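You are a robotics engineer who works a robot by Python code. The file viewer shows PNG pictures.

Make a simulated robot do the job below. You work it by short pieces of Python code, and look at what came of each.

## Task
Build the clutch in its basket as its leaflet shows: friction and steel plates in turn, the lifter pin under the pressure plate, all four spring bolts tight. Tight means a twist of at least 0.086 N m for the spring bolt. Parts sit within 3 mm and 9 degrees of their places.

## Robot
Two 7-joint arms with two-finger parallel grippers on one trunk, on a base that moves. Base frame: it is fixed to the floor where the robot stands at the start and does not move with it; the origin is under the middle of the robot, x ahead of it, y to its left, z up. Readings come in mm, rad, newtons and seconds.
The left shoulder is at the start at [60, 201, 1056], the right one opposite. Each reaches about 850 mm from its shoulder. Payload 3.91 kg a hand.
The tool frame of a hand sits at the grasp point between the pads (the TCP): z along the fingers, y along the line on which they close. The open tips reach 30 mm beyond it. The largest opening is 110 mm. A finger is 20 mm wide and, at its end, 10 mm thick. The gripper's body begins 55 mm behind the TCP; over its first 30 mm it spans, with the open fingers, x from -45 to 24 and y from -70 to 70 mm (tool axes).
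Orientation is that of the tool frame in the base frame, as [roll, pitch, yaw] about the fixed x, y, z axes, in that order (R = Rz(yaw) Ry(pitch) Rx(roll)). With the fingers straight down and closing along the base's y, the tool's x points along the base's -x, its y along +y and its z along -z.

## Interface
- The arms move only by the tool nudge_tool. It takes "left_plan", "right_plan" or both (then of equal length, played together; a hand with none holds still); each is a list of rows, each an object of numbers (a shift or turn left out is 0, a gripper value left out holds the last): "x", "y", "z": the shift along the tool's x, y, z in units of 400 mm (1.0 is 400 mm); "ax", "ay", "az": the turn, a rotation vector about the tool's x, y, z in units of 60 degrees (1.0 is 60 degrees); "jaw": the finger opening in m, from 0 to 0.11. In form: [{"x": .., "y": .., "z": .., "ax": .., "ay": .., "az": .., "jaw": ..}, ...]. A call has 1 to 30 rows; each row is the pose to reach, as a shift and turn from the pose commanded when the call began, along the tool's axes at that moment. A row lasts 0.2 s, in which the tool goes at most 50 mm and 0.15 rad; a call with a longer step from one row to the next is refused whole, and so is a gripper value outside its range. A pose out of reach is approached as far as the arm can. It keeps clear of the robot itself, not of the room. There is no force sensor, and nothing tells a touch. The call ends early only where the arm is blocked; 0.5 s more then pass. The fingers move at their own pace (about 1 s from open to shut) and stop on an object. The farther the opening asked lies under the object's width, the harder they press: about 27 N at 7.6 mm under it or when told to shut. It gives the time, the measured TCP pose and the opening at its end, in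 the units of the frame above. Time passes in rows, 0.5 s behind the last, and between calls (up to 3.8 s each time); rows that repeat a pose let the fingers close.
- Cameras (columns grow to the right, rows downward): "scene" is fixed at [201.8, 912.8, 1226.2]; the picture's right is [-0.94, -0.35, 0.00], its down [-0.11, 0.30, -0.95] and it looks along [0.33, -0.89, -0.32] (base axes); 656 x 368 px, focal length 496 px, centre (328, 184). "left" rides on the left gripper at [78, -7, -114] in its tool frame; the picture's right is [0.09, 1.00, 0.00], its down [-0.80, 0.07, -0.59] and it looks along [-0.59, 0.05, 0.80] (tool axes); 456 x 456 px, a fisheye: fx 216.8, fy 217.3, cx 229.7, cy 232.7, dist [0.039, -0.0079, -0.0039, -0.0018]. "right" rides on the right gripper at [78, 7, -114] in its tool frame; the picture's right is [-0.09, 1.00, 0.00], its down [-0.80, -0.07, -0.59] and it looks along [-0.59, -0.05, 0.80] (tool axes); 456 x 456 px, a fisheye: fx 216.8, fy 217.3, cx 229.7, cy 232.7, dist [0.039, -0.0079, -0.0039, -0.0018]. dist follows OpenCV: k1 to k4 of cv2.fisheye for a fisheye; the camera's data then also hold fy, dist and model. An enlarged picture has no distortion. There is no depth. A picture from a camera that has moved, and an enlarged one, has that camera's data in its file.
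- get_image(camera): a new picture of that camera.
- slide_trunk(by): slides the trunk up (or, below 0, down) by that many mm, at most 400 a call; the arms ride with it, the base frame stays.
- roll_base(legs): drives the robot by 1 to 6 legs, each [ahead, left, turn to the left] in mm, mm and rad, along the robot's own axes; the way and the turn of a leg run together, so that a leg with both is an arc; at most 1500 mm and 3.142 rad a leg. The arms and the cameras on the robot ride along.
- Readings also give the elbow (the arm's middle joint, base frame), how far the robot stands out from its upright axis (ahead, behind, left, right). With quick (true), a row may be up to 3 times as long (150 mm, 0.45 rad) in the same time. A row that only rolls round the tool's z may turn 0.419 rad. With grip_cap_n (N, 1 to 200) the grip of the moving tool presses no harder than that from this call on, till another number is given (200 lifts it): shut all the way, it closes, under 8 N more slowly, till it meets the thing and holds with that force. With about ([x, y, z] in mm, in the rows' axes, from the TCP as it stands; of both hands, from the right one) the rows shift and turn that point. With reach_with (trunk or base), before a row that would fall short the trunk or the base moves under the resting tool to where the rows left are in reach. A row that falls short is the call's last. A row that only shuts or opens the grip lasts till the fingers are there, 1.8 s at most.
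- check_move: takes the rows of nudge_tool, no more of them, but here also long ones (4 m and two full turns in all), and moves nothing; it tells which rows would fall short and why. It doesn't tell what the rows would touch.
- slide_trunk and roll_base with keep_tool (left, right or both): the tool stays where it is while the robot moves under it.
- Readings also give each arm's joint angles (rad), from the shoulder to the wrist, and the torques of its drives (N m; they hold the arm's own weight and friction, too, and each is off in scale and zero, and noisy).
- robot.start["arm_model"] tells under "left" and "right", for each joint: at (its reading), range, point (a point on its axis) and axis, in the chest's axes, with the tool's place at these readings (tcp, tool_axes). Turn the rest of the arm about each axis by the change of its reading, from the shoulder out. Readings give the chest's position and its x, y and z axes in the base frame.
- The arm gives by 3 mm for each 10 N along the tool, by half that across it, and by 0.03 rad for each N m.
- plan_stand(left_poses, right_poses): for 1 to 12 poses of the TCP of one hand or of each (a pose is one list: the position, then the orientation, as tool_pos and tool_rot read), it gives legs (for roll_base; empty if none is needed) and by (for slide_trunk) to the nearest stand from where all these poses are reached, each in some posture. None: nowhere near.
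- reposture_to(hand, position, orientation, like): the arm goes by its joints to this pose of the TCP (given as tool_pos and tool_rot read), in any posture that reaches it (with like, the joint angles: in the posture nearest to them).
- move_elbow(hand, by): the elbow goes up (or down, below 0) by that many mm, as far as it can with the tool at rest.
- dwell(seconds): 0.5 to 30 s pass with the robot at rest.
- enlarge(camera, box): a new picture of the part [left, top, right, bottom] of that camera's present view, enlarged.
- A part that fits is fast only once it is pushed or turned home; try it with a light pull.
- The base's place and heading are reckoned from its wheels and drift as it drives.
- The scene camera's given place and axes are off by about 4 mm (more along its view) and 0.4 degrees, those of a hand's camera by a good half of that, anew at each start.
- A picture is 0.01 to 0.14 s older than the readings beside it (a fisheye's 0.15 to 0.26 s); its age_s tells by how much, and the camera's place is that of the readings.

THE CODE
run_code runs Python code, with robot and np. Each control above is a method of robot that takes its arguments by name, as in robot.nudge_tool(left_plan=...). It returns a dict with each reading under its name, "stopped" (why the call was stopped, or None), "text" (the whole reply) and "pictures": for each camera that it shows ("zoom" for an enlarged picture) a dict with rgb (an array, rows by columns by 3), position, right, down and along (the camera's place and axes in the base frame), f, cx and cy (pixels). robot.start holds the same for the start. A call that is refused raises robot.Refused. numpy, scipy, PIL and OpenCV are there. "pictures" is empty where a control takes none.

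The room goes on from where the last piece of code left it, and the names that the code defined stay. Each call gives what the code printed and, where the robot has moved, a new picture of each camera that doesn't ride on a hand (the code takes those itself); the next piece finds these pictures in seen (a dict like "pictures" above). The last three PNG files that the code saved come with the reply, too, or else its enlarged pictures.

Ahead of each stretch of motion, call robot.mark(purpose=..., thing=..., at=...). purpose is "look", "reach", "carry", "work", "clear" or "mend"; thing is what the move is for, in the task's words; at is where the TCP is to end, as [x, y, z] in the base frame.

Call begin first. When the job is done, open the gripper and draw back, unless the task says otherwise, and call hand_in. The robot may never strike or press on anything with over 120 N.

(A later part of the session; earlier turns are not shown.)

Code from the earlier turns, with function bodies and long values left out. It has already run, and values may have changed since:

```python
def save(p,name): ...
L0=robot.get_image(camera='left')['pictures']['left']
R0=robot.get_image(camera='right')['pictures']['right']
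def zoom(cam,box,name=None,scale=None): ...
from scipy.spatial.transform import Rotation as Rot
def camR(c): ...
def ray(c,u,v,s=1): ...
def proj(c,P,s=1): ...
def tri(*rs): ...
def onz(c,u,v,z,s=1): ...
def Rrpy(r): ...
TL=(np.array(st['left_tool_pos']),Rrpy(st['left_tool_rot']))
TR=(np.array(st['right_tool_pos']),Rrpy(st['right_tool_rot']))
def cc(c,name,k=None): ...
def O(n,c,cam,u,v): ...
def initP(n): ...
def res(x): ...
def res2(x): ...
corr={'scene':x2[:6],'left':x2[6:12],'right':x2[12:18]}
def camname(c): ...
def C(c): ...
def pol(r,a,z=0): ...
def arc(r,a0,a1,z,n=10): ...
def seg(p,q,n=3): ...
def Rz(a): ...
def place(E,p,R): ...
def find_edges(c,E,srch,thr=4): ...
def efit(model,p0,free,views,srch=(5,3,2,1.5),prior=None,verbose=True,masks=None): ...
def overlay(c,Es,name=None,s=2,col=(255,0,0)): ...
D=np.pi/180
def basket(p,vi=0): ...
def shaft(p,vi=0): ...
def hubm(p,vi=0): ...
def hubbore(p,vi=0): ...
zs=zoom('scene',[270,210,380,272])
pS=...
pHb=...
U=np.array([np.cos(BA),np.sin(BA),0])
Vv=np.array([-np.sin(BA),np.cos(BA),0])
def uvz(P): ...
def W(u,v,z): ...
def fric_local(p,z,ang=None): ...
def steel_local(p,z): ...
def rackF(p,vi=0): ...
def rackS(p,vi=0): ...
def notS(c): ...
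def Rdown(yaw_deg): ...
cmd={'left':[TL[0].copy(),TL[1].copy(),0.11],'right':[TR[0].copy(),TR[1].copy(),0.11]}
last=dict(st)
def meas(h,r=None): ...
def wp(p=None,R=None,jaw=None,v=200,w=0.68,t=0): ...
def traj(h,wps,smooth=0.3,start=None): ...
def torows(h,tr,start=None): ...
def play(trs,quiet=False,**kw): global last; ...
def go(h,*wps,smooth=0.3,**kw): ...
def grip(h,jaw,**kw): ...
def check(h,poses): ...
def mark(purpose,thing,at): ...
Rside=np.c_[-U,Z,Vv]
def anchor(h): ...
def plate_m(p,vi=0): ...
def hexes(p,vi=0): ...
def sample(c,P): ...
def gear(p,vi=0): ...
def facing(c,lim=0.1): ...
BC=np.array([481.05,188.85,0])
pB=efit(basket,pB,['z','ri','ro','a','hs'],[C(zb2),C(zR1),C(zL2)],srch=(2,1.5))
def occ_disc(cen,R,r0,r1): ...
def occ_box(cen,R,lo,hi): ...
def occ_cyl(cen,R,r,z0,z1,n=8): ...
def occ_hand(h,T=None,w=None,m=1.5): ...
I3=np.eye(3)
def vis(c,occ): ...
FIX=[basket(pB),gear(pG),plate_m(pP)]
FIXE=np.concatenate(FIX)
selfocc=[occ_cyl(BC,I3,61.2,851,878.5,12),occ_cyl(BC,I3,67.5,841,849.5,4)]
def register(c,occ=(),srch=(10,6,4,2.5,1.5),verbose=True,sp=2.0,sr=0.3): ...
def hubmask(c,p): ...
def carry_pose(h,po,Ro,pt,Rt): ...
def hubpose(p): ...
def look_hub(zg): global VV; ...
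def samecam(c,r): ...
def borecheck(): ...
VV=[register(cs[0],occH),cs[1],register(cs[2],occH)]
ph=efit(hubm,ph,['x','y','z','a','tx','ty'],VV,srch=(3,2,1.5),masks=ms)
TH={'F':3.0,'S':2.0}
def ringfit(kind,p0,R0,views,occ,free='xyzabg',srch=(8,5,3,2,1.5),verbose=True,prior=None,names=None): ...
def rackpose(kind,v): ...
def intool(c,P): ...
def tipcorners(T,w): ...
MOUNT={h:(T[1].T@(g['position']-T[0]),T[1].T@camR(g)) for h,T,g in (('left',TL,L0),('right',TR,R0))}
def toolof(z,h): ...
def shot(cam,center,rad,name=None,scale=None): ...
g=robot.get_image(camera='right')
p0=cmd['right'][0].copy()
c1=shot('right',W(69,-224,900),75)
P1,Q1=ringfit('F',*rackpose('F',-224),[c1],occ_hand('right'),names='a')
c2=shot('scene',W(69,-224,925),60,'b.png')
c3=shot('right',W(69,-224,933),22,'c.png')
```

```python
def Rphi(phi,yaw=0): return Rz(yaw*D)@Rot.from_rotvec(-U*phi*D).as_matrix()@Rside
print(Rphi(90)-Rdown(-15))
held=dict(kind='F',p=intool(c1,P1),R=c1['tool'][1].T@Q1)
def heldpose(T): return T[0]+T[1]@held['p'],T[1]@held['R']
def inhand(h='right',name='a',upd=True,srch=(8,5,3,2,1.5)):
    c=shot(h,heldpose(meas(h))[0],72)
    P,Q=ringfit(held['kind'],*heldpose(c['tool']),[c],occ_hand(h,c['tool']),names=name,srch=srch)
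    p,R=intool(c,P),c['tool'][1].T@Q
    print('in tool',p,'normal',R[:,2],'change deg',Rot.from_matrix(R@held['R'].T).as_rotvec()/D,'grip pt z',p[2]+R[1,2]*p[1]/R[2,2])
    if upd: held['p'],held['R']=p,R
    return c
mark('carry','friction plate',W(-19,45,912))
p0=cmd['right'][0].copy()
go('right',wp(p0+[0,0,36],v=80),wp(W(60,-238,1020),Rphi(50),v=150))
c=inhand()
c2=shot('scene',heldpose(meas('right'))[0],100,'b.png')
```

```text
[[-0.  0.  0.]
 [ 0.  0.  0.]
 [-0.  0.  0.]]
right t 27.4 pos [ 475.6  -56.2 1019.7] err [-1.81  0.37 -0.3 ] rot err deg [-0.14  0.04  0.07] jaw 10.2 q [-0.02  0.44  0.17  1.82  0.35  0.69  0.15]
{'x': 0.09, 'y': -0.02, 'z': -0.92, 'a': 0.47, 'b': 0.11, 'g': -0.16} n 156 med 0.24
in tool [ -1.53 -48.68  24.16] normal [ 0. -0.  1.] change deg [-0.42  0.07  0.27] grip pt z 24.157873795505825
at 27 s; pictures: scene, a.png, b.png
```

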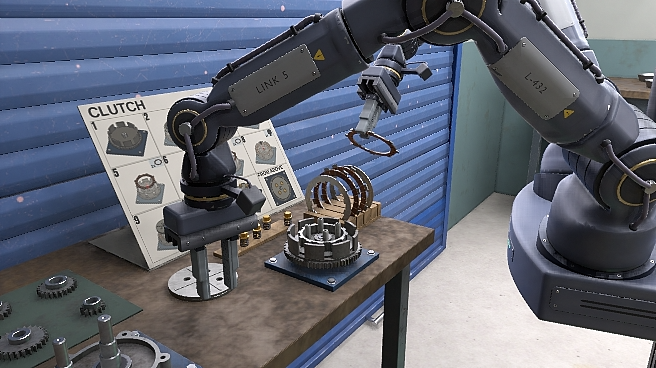

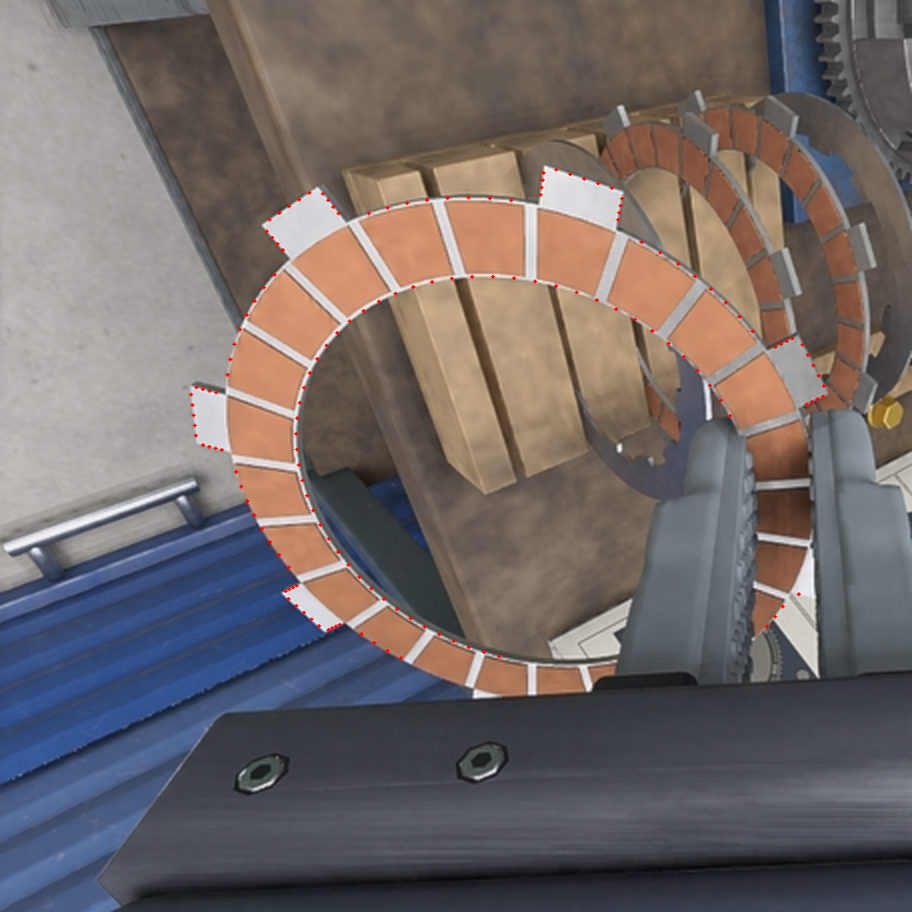

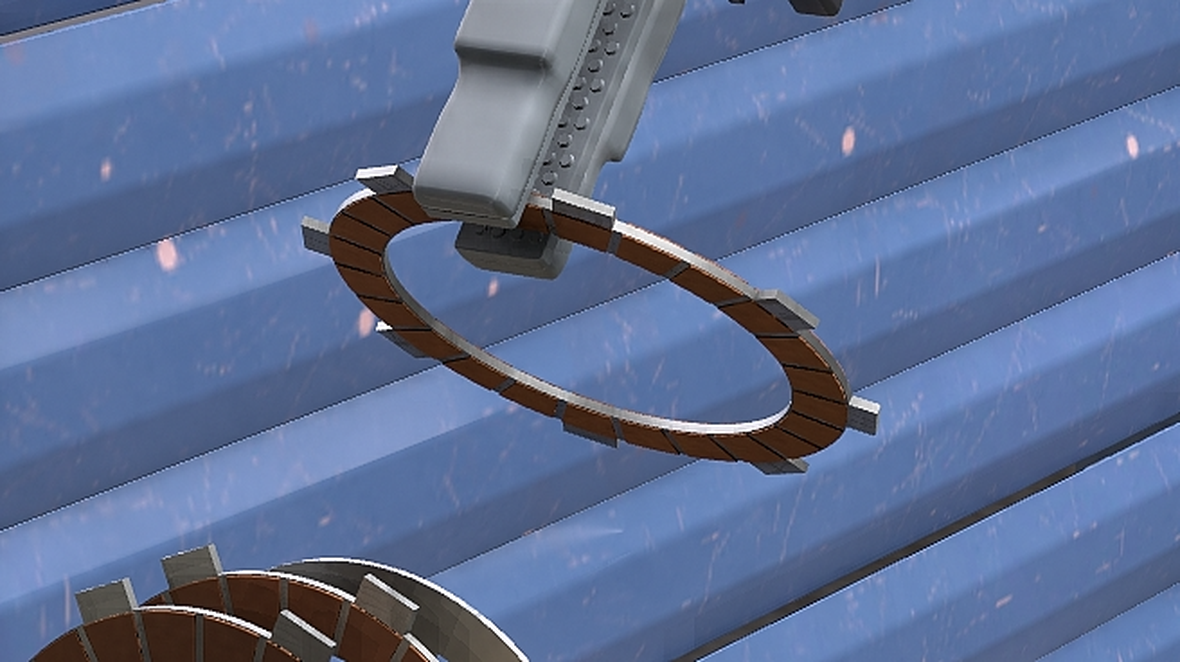

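```python
def snap(Q,a0,per):
    a=np.arctan2(Q[1,0],Q[0,0])/D; k=a0+per*np.round((a-a0)/per); s=np.sign(Q[2,2])
    return Rz(k*D)@np.diag([1,s,s]),a-k
def hand_for(P,Q): 
    R=Q@held['R'].T; return P-R@held['p'],R
SYM={'F':(-15.05,45),'S':(0.15,30)}
AIM=BC+[-0.3,0.03,0]
Qt,_=snap(Rdown(7.5)@held['R'],*SYM['F'])
pt,Rt=hand_for(AIM+[0,0,891],Qt); print(pt,uvz(pt),Rot.from_matrix(Rt@Rdown(7.5).T).as_rotvec()/D)
go('right',wp(W(35,-130,1020),Rphi(80,8),v=180),wp(pt+[0,0,70]-25*Vv,Rt,v=180),wp(pt+[0,0,30],v=120),wp(pt,v=60))
def hubocc(): 
    cen=np.array([ph['x'],ph['y'],854.]); return [occ_cyl(cen+pol(26,(-15+45+90*k)*D),I3,5.8,22,38,8) for k in range(4)]
def look_ring(zg,h='right',Qg=None,Pg=None,names='abc',srch=(8,5,3,2,1.5)):
    global VV
    cs=[shot('right',BC+[0,0,875],80),shot('scene',BC+[0,0,875],90),shot('left',BC+[0,0,878],88)]
    T={'right':cs[0]['tool'],'left':cs[2]['tool']}
    P0,Q0=heldpose(T[h])
    oh=occ_hand('left',T['left'])+occ_hand('right',T['right'])
    occ=oh+[occ_disc(P0+Q0[:,2]*d,Q0,39,62 if held['kind']=='F' else 56) for d in(-1.5,1.5)]+hubocc()
    VV=[register(cs[0],occ,verbose=False),cs[1],register(cs[2],occ,verbose=False)]
    Th=VV[0 if h=='right' else 2]['tool']; P0,Q0=heldpose(Th)
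    oh=occ_hand('left',VV[2]['tool'])+occ_hand('right',VV[0]['tool'])+hubocc()
    P,Q=ringfit(held['kind'],P0,Q0,VV,oh,names=names,srch=srch)
    for c in VV: ringfit(held['kind'],P,Q,[c],oh,free='xyg',srch=(3,2,1.5))
    Qs,da=snap(Q,*SYM[held['kind']]); n=Q[:,2]*np.sign(Q[2,2])
    print('ring',P-BC,'yaw err',round(da,2),'tilt deg',n[:2]/D,'| in tool',(P-Th[0])@Th[1],'tool',Th[0],'tips z',(Th[0]+Th[1]@[0,0,30])[2],'cmd',cmd[h][0])
    return P,Q
P,Q=look_ring(891)
```

```text
[472.98 236.96 915.16] [-20.24  44.38 915.16] [ 0.01 -0.03 -0.14]
right t 31.4 pos [472.3 238.1 917.4] err [-0.68  1.14  2.24] rot err deg [-0.16  0.07  0.  ] jaw 10.2 q [-0.83  1.35 -0.04  0.76 -0.21  1.29  0.77]
{'x': -0.37, 'y': 0.09, 'z': 0.28, 'a': 0.17, 'b': 0.05, 'g': 0.02} n 439 med 0.42
{'x': 0.14, 'y': -0.01, 'g': -0.04} n 153 med 0.27
{'x': -0.65, 'y': -0.4, 'g': -0.28} n 198 med 0.38
{'x': 0.26, 'y': 0.43, 'g': -0.22} n 113 med 0.33
ring [ -0.77   1.69 893.31] yaw err 0.38 tilt deg [0.1  0.07] | in tool [ -1.17 -48.54  23.88] tool [472.6  238.57 917.  ] tips z 887.0042038503971 cmd [472.98 236.96 915.16]
at 31 s; pictures: scene, a.png, b.png, c.png
```

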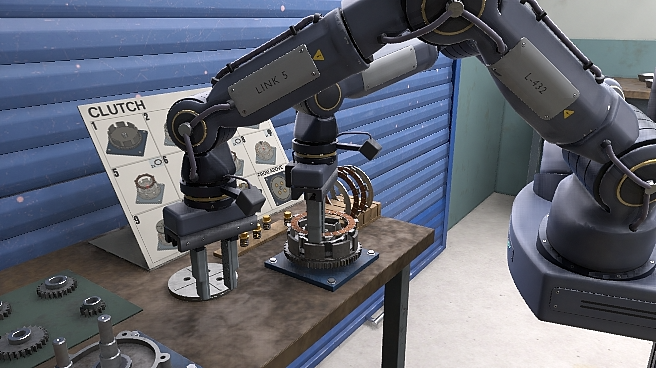

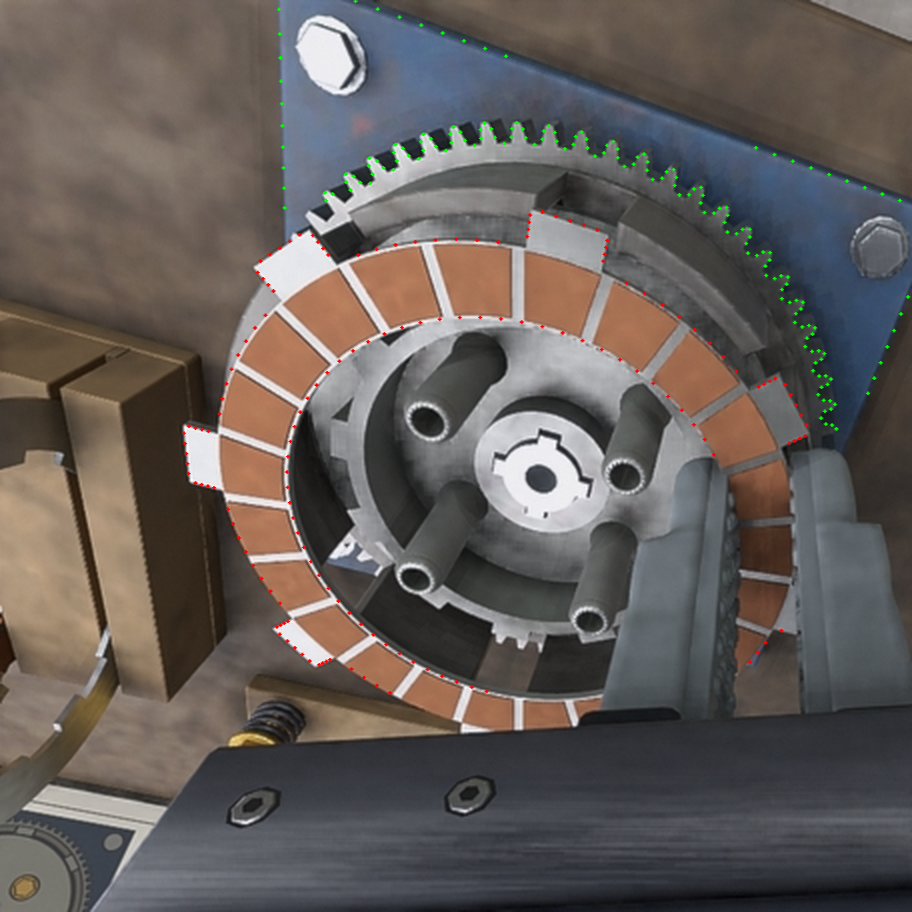

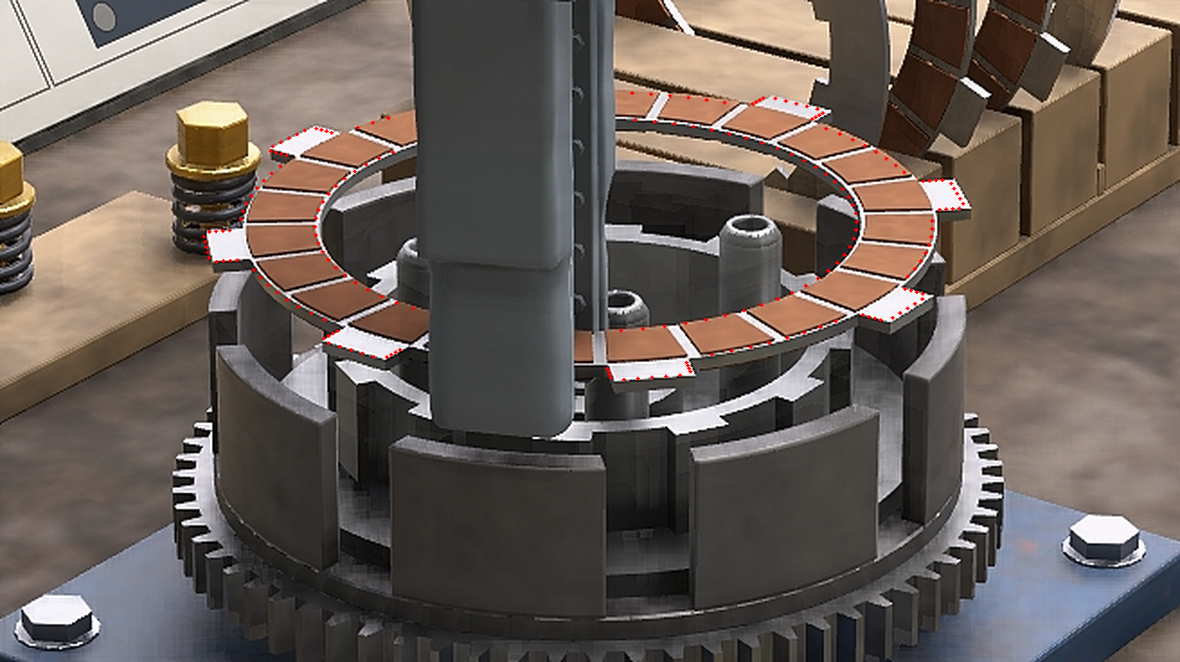

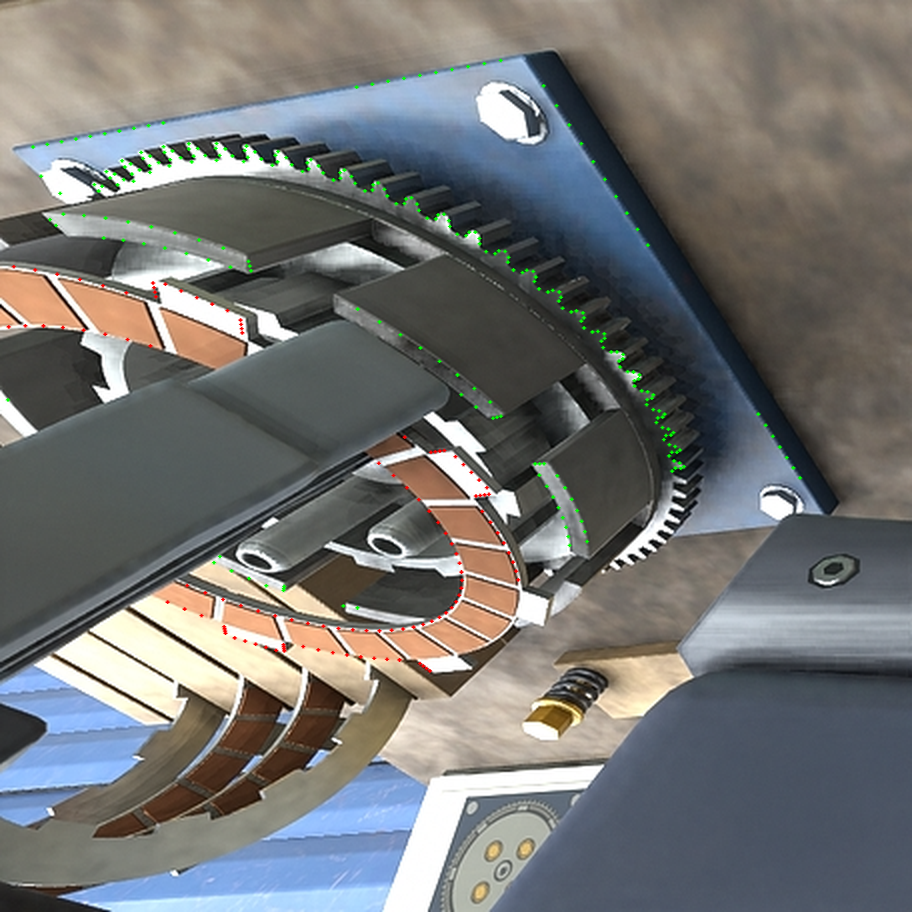

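```python
# register the fixed camera sideways to the basket once
cS=C(zs); E=FIXE[np.r_[np.ones(len(FIX[0]),bool),vis(cS,selfocc)(0,FIXE[len(FIX[0]):,0])]]
pp=efit(lambda p,vi:E+p['r']*cS['right']+p['d']*cS['down'],dict(r=0,d=0),['r','d'],[cS],srch=(3,2,1.5))
corr['scene']=corr['scene'].copy(); corr['scene'][3:5]-=[pp['r'],pp['d']]
TH['F']=2.3
cs=[shot('scene',BC+[0,0,875],90)]; VV[1]=cs[0]
oh=occ_hand('left',VV[2]['tool'])+occ_hand('right',VV[0]['tool'])+hubocc()
P,Q=ringfit('F',P,Q,VV,oh,srch=(3,2,1.5))
for c in VV: ringfit('F',P,Q,[c],oh,free='xyg',srch=(3,2,1.5))
print(P-BC,snap(Q,*SYM['F'])[1])
def correct(P,Q,z,h='right',gain=1.0,aim=None,level=True,v=20):
    Qt,da=snap(Q,*SYM[held['kind']]); tg=(AIM if aim is None else aim)+[0,0,z]
    if not level: Qt=Rz(-da*D)@Q
    p,R=carry_pose(h,P,Q,P+(tg-P)*gain,Qt)
    go(h,wp(p,R,v=v,t=0.2),smooth=0.2)
correct(P,Q,887.6)
P,Q=look_ring(887.6)
```

```text
{'r': 0.06, 'd': 0.01} n 424 med 0.36
{'x': 0.03, 'y': -0.0, 'z': 0.34, 'a': 0.01, 'b': -0.0, 'g': 0.01} n 440 med 0.41
{'x': 0.11, 'y': -0.01, 'g': -0.04} n 154 med 0.27
{'x': -0.61, 'y': -0.43, 'g': -0.28} n 198 med 0.38
{'x': 0.22, 'y': 0.43, 'g': -0.23} n 113 med 0.34
[ -0.73   1.69 893.65] 0.39017754450946995
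right t 32.5 pos [473.  235.5 911.4] err [-0.7   0.17  2.27] rot err deg [ 0.07 -0.15  0.11] jaw 10.3 q [-0.82  1.34 -0.04  0.8  -0.21  1.26  0.78]
{'x': -0.38, 'y': -0.02, 'z': 0.56, 'a': 0.15, 'b': -0.08, 'g': -0.07} n 464 med 0.4
{'x': 0.13, 'y': 0.06, 'g': 0.05} n 156 med 0.24
{'x': -0.33, 'y': -0.16, 'g': -0.22} n 198 med 0.32
{'x': 0.24, 'y': 0.26, 'g': -0.04} n 122 med 0.4
ring [ -0.35  -1.73 886.81] yaw err -0.24 tilt deg [-0.35 -0.12] | in tool [ -1.15 -48.65  23.6 ] tool [473.34 235.25 910.35] tips z 880.3475094980862 cmd [473.7  235.33 909.13]
at 32 s; pictures: scene, a.png, b.png, c.png
```

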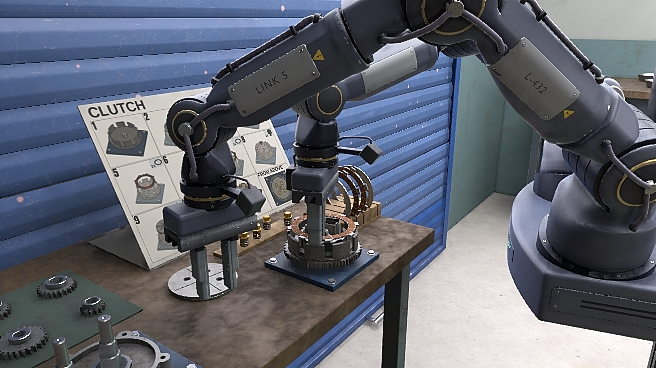

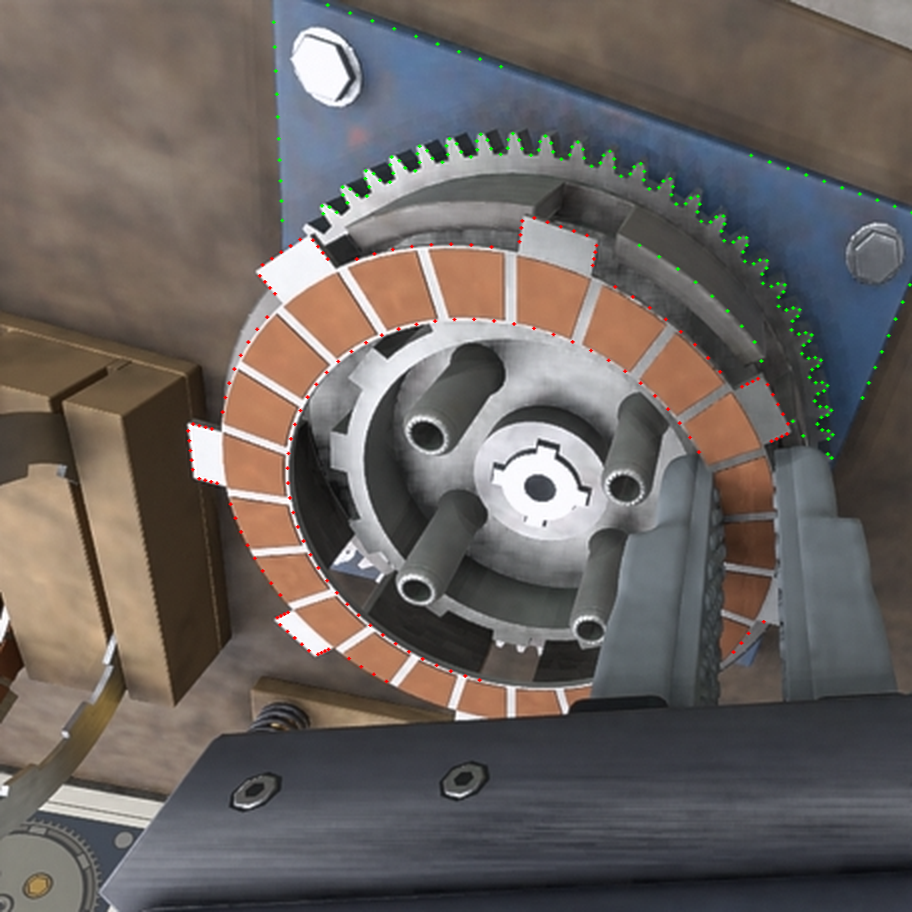

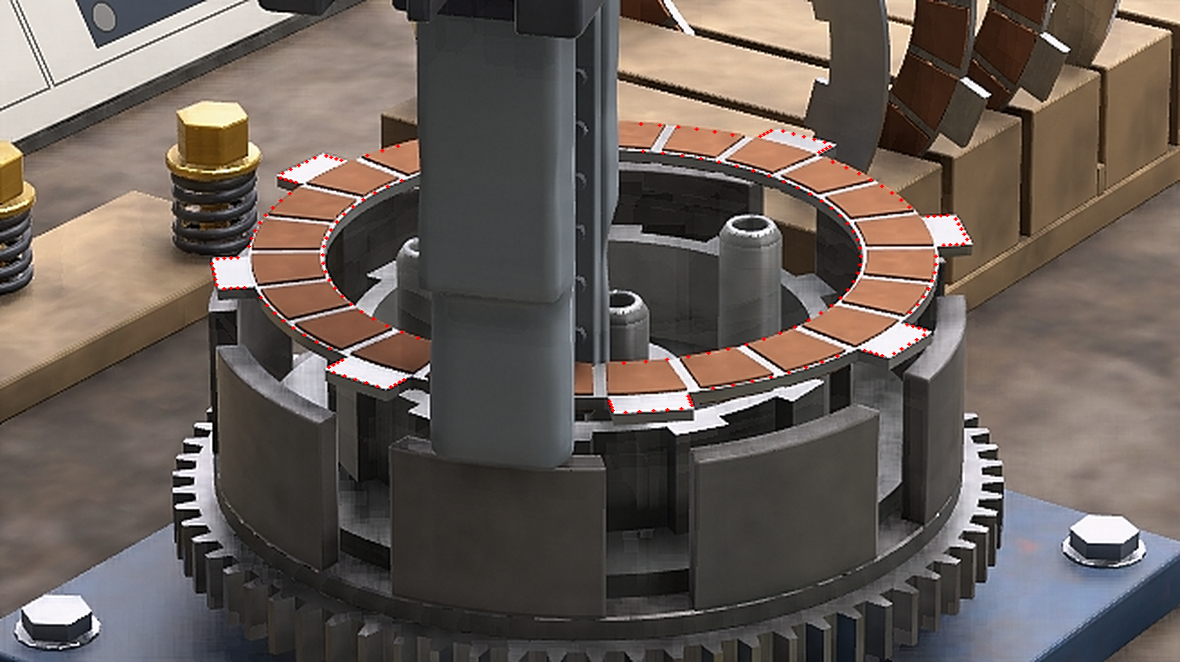

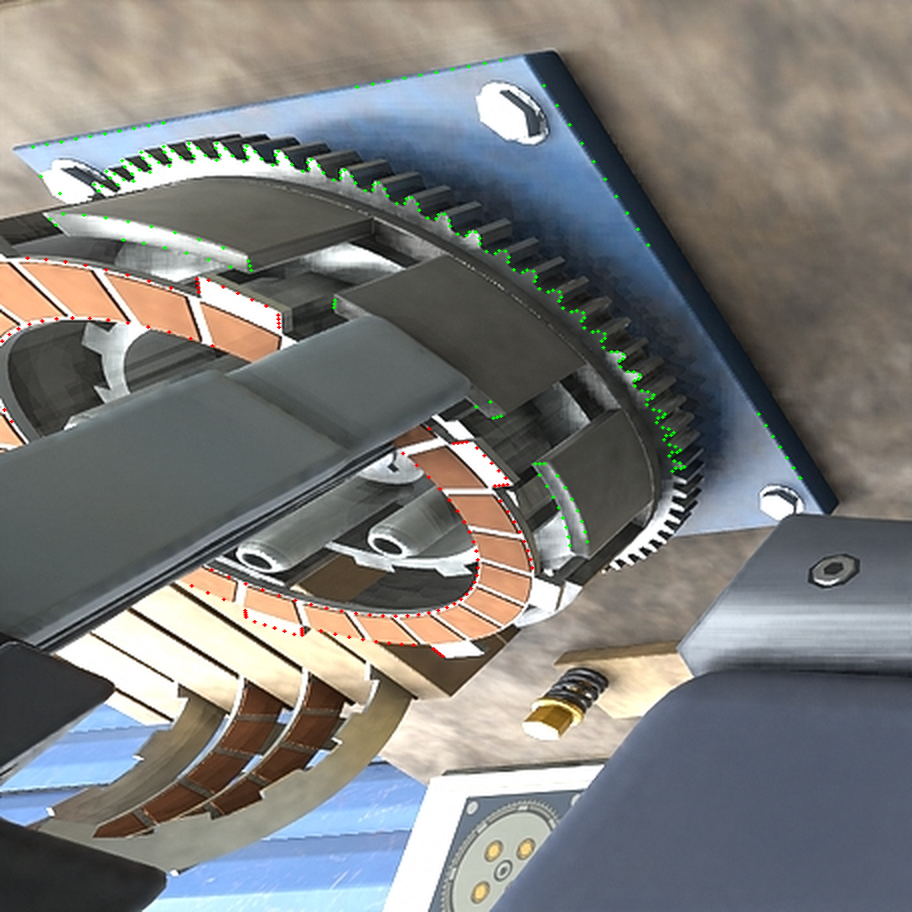

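```python
correct(P,Q,887.0,level=False,v=10)
P,Q=look_ring(887)
```

```text
right t 33.1 pos [472.7 237.1 911.9] err [-0.85  0.04  2.58] rot err deg [-0.06 -0.05 -0.13] jaw 10.2 q [-0.83  1.35 -0.04  0.78 -0.21  1.27  0.78]
{'x': -0.19, 'y': -0.07, 'z': 0.29, 'a': 0.07, 'b': -0.07, 'g': -0.13} n 473 med 0.34
{'x': -0.01, 'y': 0.05, 'g': 0.08} n 155 med 0.25
{'x': -0.04, 'y': -0.11, 'g': -0.11} n 199 med 0.4
{'x': 0.11, 'y': 0.08, 'g': 0.08} n 121 med 0.36
ring [ -0.3   -1.59 886.61] yaw err -0.28 tilt deg [-0.33  0.  ] | in tool [ -1.33 -48.73  23.87] tool [473.19 235.46 910.38] tips z 880.3834236179923 cmd [473.55 237.06 909.32]
at 33 s; pictures: scene, a.png, b.png, c.png
```

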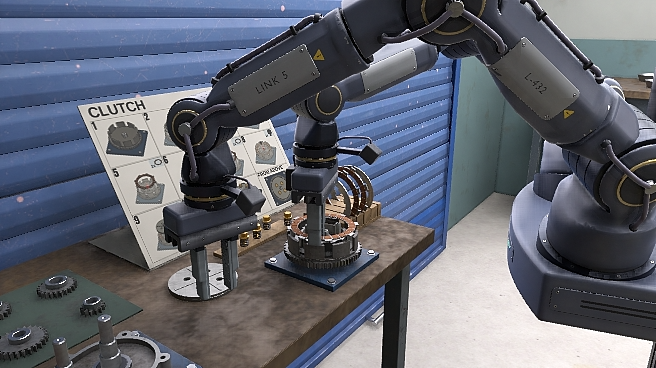

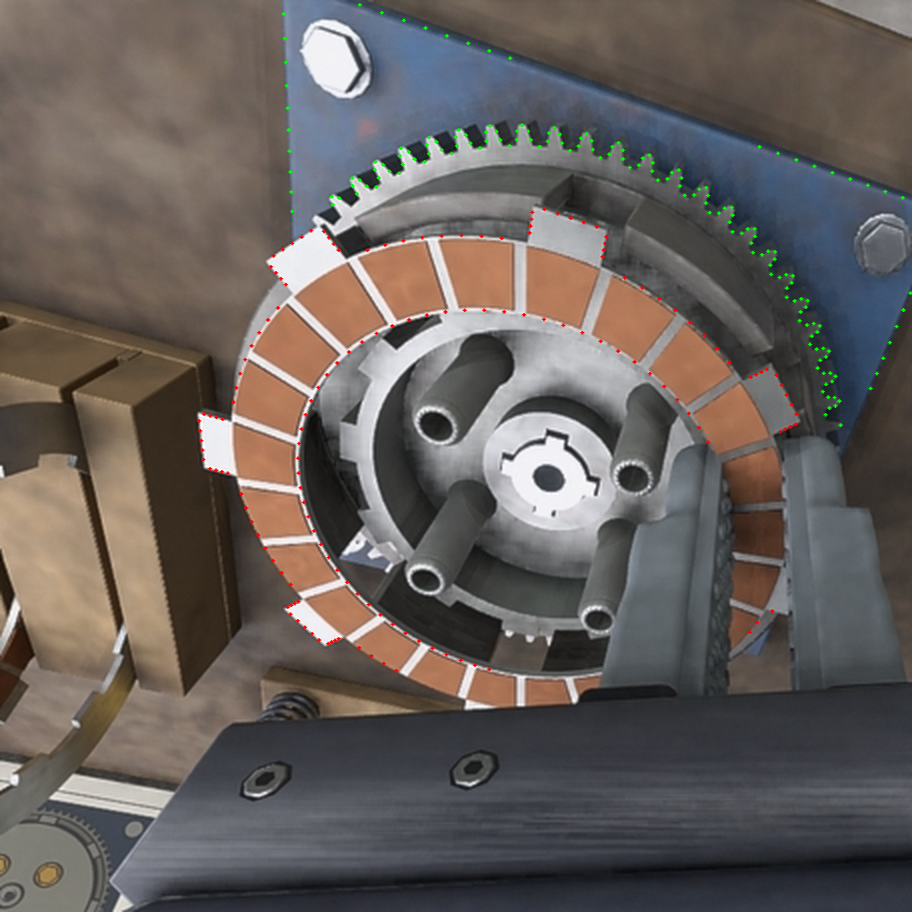

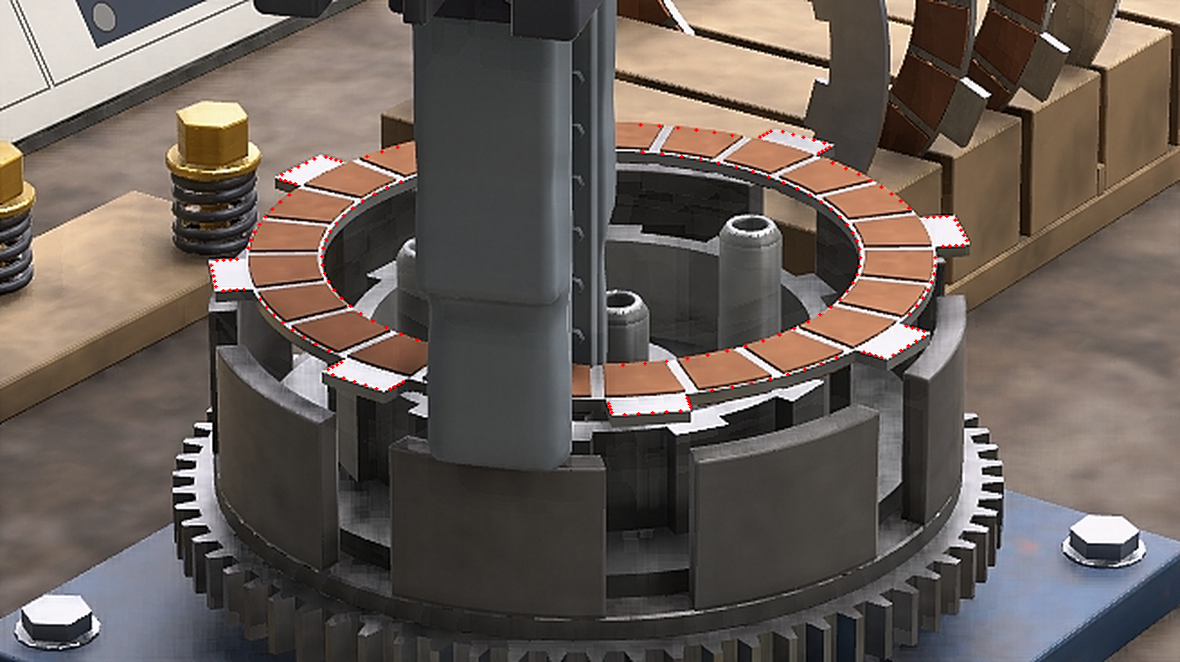

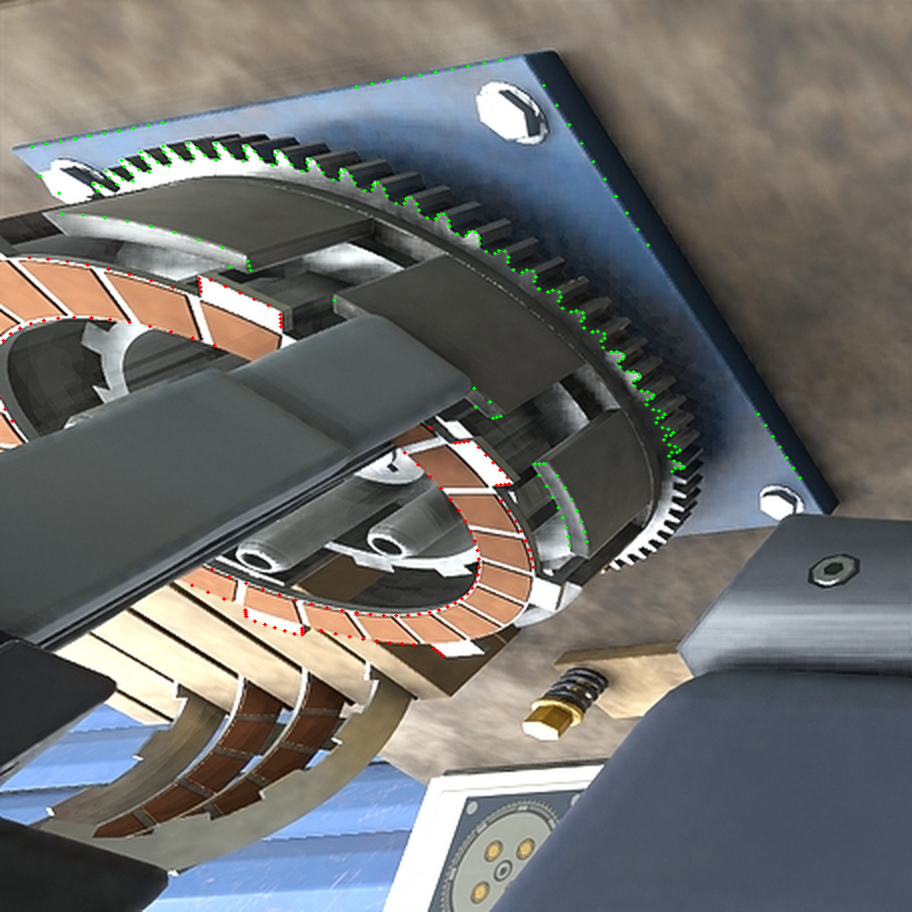

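```python
print(last['right_joint torques'],last['robot x, y, heading'],last['chest position'])
correct(P,Q,887.1,level=False,v=10,gain=0.85)
print(last['right_joint torques'],last['robot x, y, heading'],last['chest position'])
P,Q=look_ring(887)
```

```text
[-7.56, -19.52, 2.04, -6.44, 0.13, 0.19, -0.14] [-2.5, 1.1, -0.004] [2.7, 3.6, 1055.5]
right t 33.8 pos [472.  238.3 910.1] err [-1.31 -0.11  0.36] rot err deg [-0.06 -0.1  -0.  ] jaw 10.2 q [-0.83  1.35 -0.04  0.78 -0.21  1.27  0.77]
[-7.45, -20.45, 1.95, -6.08, 0.1, 0.08, -0.11] [-2.5, 1.1, -0.004] [2.7, 3.6, 1055.6]
{'x': -0.37, 'y': -0.0, 'z': 0.48, 'a': 0.28, 'b': -0.03, 'g': -0.03} n 432 med 0.46
{'x': 0.16, 'y': 0.05, 'g': 0.02} n 155 med 0.27
{'x': -0.78, 'y': -0.6, 'g': -0.22} n 190 med 0.37
{'x': 0.12, 'y': 0.35, 'g': -0.21} n 122 med 0.33
ring [ -0.1    1.19 886.72] yaw err 0.35 tilt deg [-0.17 -0.18] | in tool [ -1.16 -48.63  23.68] tool [473.17 238.1  910.3 ] tips z 880.2958155340642 cmd [473.31 238.41 909.74]
at 34 s; pictures: scene, a.png, b.png, c.png
```

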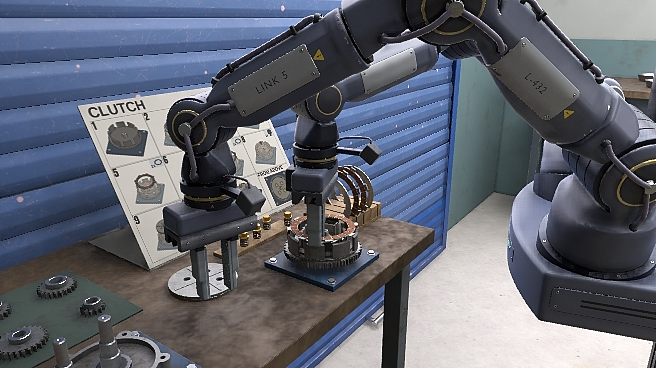

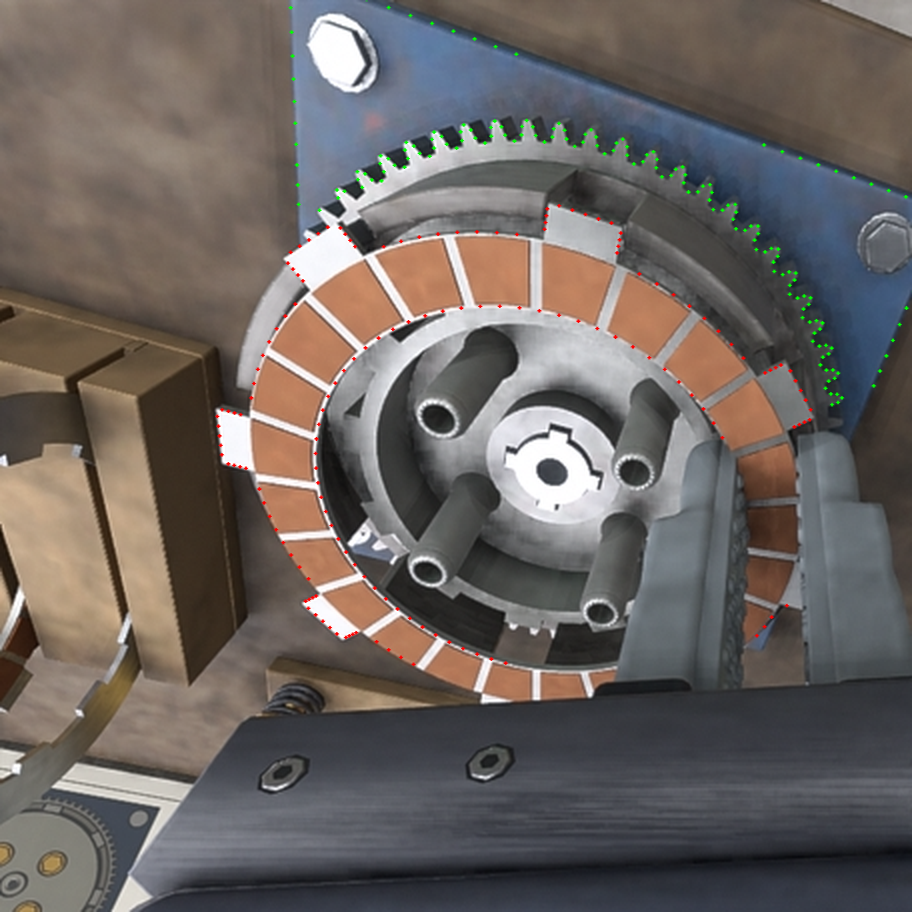

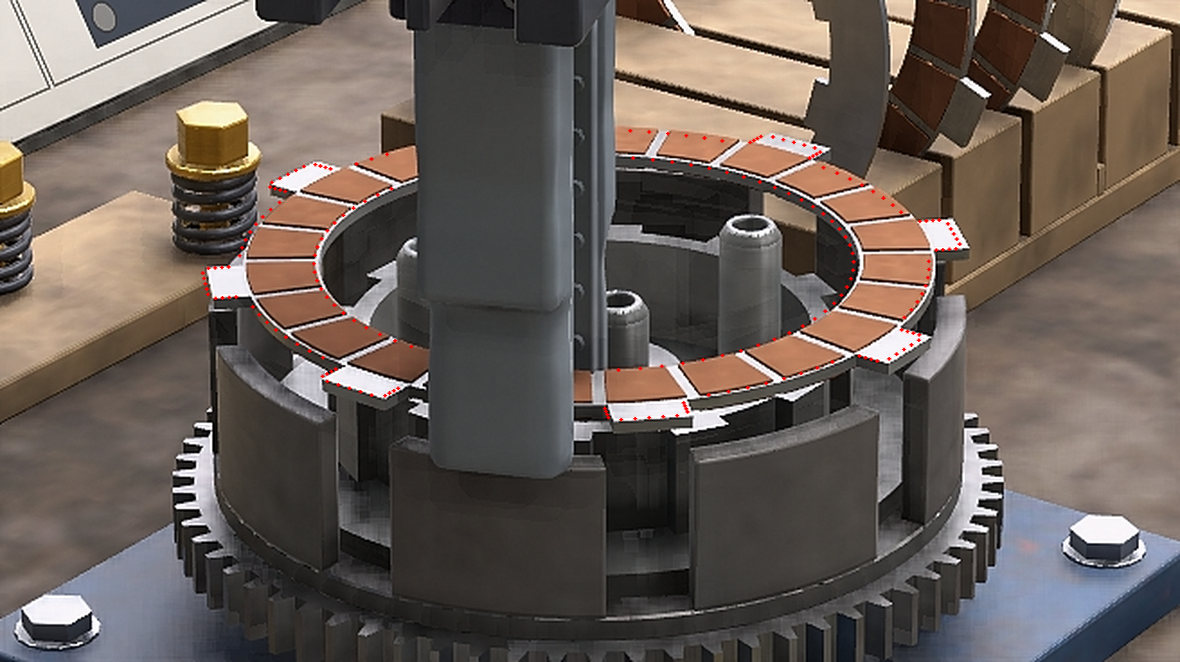

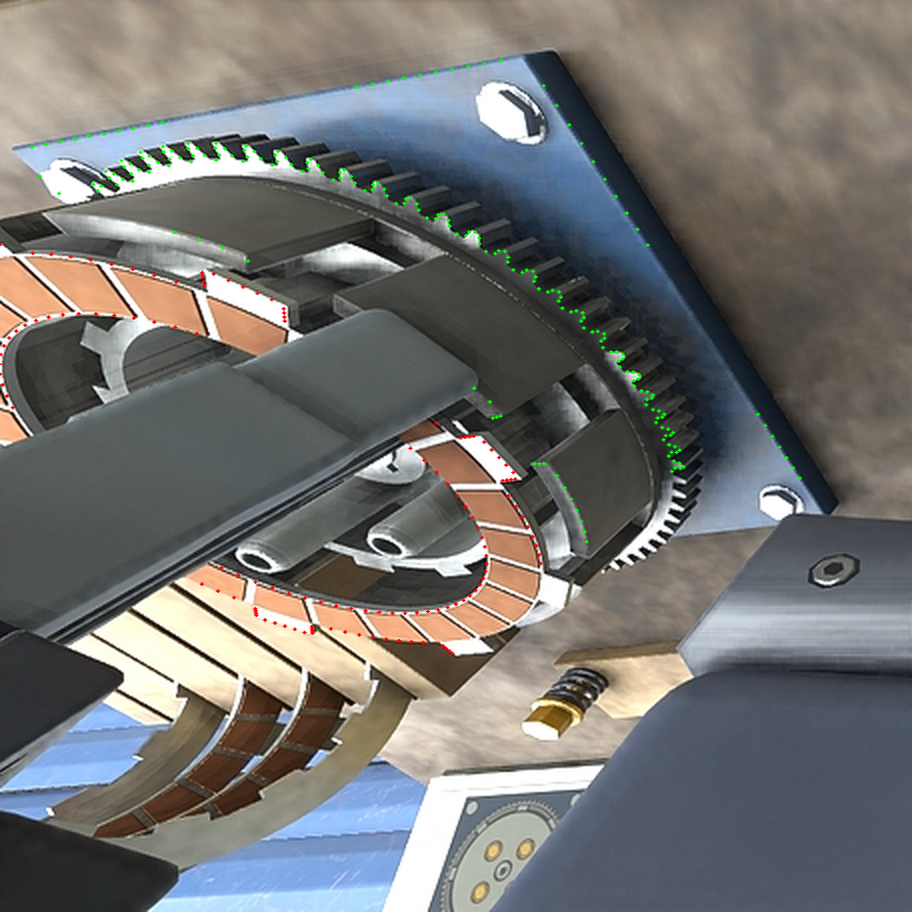

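```python
def hub_parts(p):
    E=hubm(p); r=np.hypot(E[:,0,0]-p['x'],E[:,0,1]-p['y']); E=E[r<50]
    return np.concatenate([E,hubbore({**pHb,'x':p['x'],'y':p['y'],'a':p['a'],'z':p['z']+13.1})[:30],shaft({**pS,'x':BC[0],'y':BC[1]})[:24]])
phs={**ph,'tx':0,'ty':0,'z':854.0}
FIX[0]=np.concatenate([basket(pB),hub_parts(phs)]); FIXE=np.concatenate(FIX)
def hubocc(): 
    cen=np.array([phs['x'],phs['y'],854.]); return [occ_cyl(cen+pol(26,(-15+45+90*k)*D),I3,5.5,14,36,10) for k in range(4)]
def ringocc(kind,P,Q):
    if kind=='S': return [occ_disc(P+Q[:,2]*d,Q,39.3,55.5) for d in(-1,1)]
    return [occ_disc(P+Q[:,2]*d,Q,42.4,55.8) for d in(-1.5,1.5)]+[occ_box(P,Q@Rz(k*45*D),[54,-6.7,-1.5],[61.2,6.7,1.5]) for k in range(8)]
def look_ring(h='right',names='abc',srch=(6,4,3,2,1.5),each=True):
    global VV
    cs=[shot('right',BC+[0,0,875],80),shot('scene',BC+[0,0,875],90),shot('left',BC+[0,0,878],88)]
    hi=0 if h=='right' else 2; VV=list(cs); P0,Q0=heldpose(cs[hi]['tool'])
    for it in range(2):
        oh=occ_hand('left',VV[2]['tool'])+occ_hand('right',VV[0]['tool'])+hubocc()
        occ=oh+ringocc(held['kind'],P0,Q0)+[occ_disc(BC+[0,0,z],I3,56,60.5) for z in np.arange(866,879,2)]
        VV=[register(cs[0],occ,verbose=False),cs[1],register(cs[2],occ,verbose=False)]
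        P0,Q0=heldpose(VV[hi]['tool'])
    Th=VV[hi]['tool']
    P,Q=ringfit(held['kind'],P0,Q0,VV,oh,names=names,srch=srch,verbose=False)
    if each:
        for c in VV: ringfit(held['kind'],P,Q,[c],oh,free='xyg',srch=(3,2,1.5))
    Qs,da=snap(Q,*SYM[held['kind']]); n=Q[:,2]*np.sign(Q[2,2])
    print('ring',P-BC,'yaw err',round(da,2),'tilt deg',n[:2]/D,'| in tool',(P-Th[0])@Th[1],'tool',Th[0],'tips z',round((Th[0]+Th[1]@[0,0,30])[2],1),'cmd',cmd[h][0],'read',cs[hi]['tool'][0])
    return P,Q
P,Q=look_ring(); P,Q=look_ring()
```

```text
{'x': 0.07, 'y': 0.04, 'g': 0.01} n 153 med 0.21
{'x': -0.89, 'y': -0.35, 'g': -0.15} n 198 med 0.34
{'x': 0.05, 'y': 0.11, 'g': -0.05} n 122 med 0.26
ring [ -0.1    1.07 886.76] yaw err 0.24 tilt deg [-0.26  0.11] | in tool [ -1.29 -48.72  23.88] tool [473.04 238.04 910.56] tips z 880.6 cmd [473.31 238.41 909.74] read [471.11 238.18 909.53]
{'x': 0.07, 'y': 0.03, 'g': 0.0} n 154 med 0.22
{'x': -0.89, 'y': -0.37, 'g': -0.15} n 198 med 0.35
{'x': 0.04, 'y': 0.1, 'g': -0.05} n 122 med 0.25
ring [ -0.09   1.06 886.74] yaw err 0.24 tilt deg [-0.26  0.1 ] | in tool [ -1.3  -48.72  23.89] tool [473.05 238.04 910.57] tips z 880.6 cmd [473.31 238.41 909.74] read [471.11 238.18 909.53]
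at 34 s; pictures: a.png, b.png, c.png
```

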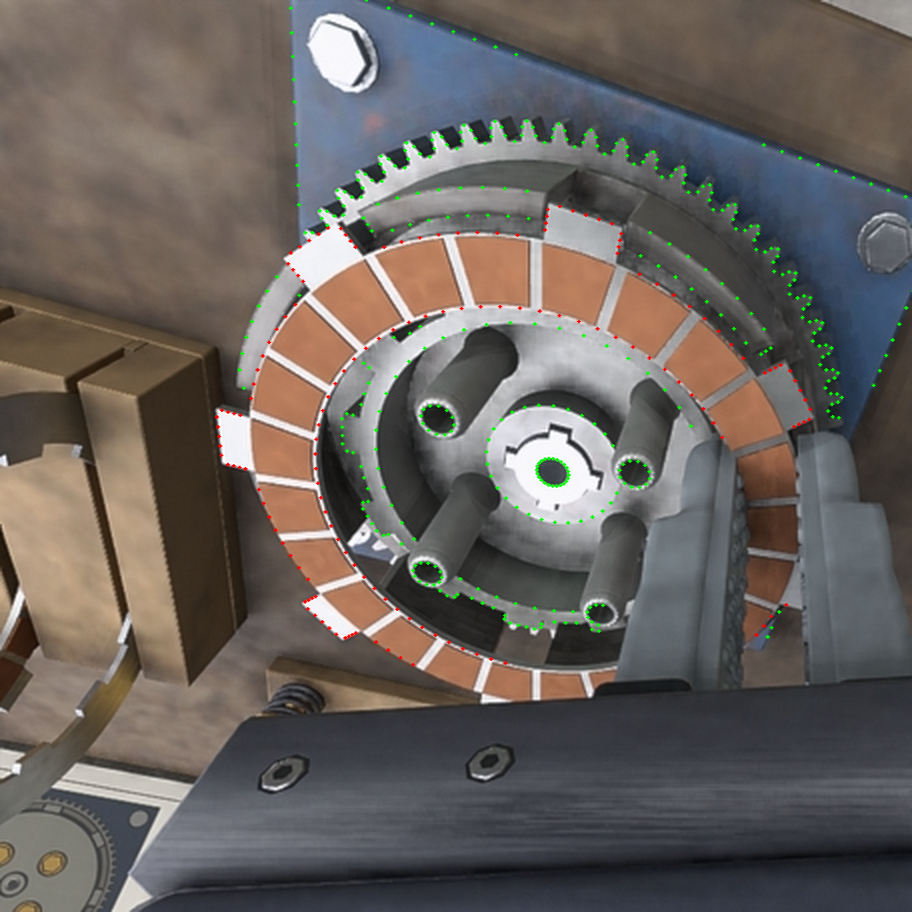

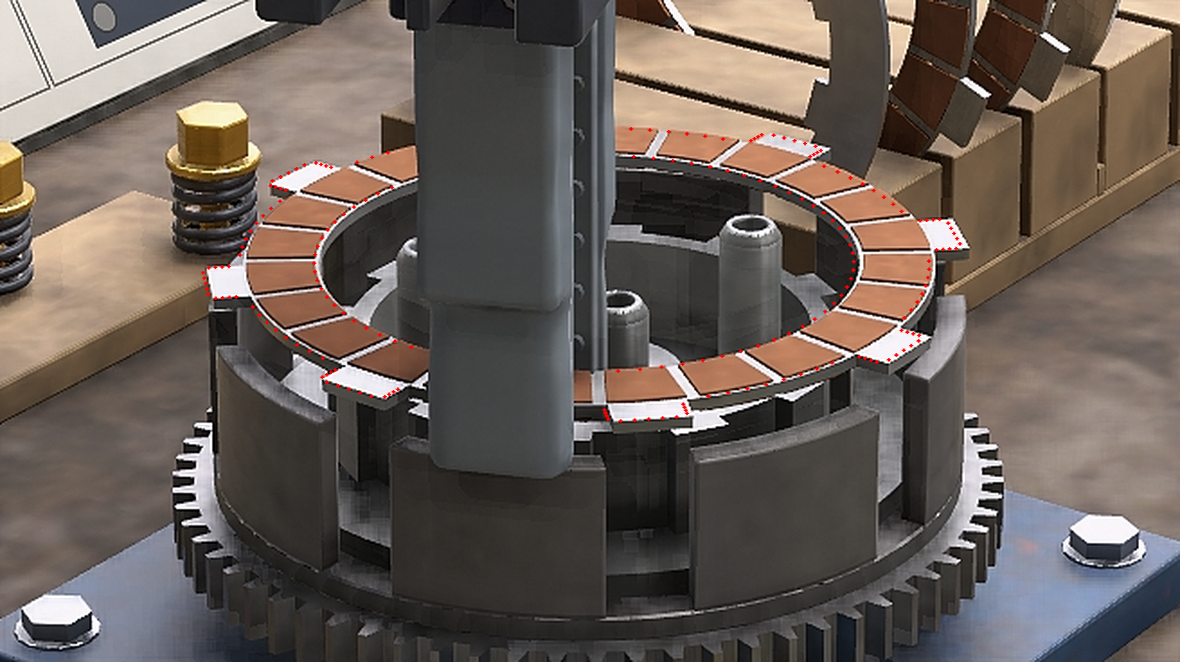

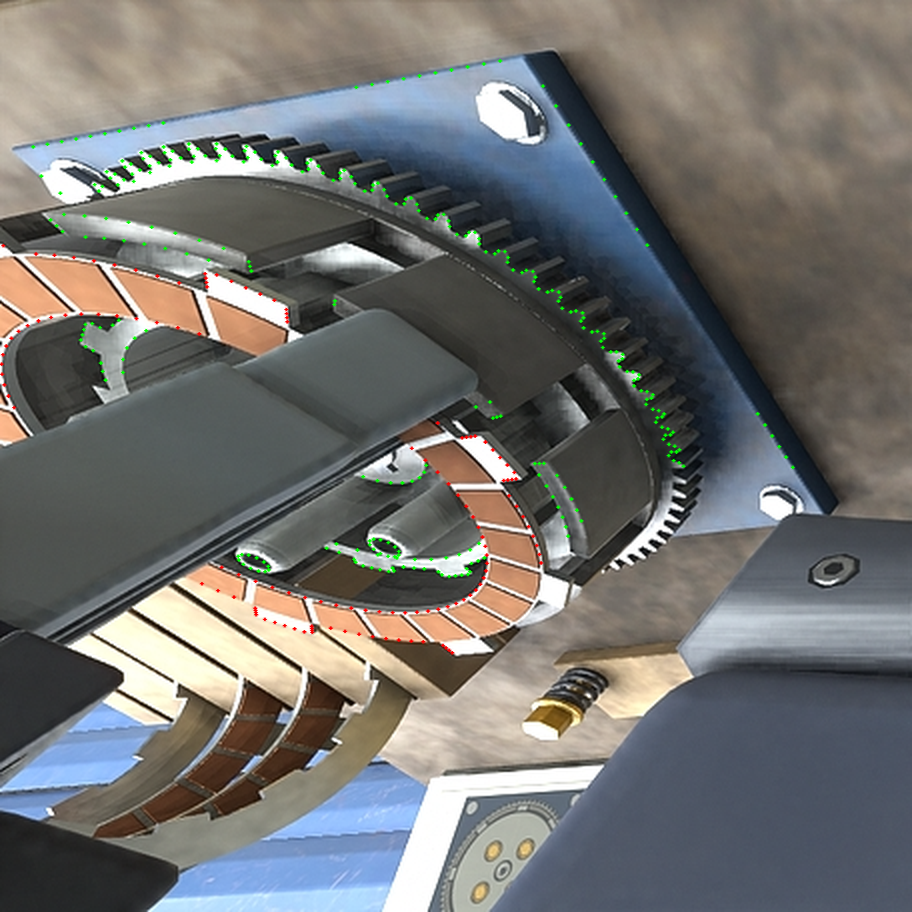

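```python
def dwell(s):
    global last
    last=robot.dwell(seconds=s); return last
r=dwell(1.0); print(r['time_s'],meas('right')[0])
P,Q=look_ring(); print([c['age_s'] for c in VV])
```

```text
34.8 [472.2 238.3 910.1]
{'x': 0.03, 'y': 0.02, 'g': 0.03} n 153 med 0.22
{'x': -0.13, 'y': -0.13, 'g': -0.12} n 199 med 0.35
{'x': 0.04, 'y': 0.1, 'g': 0.01} n 121 med 0.32
ring [ -0.75   0.85 886.75] yaw err 0.17 tilt deg [-0.25  0.11] | in tool [ -1.32 -48.69  23.86] tool [472.38 237.79 910.55] tips z 880.6 cmd [473.31 238.41 909.74] read [471.23 238.17 909.54]
[0.22, 0.019, 0.213]
at 35 s; pictures: scene, a.png, b.png, c.png
```

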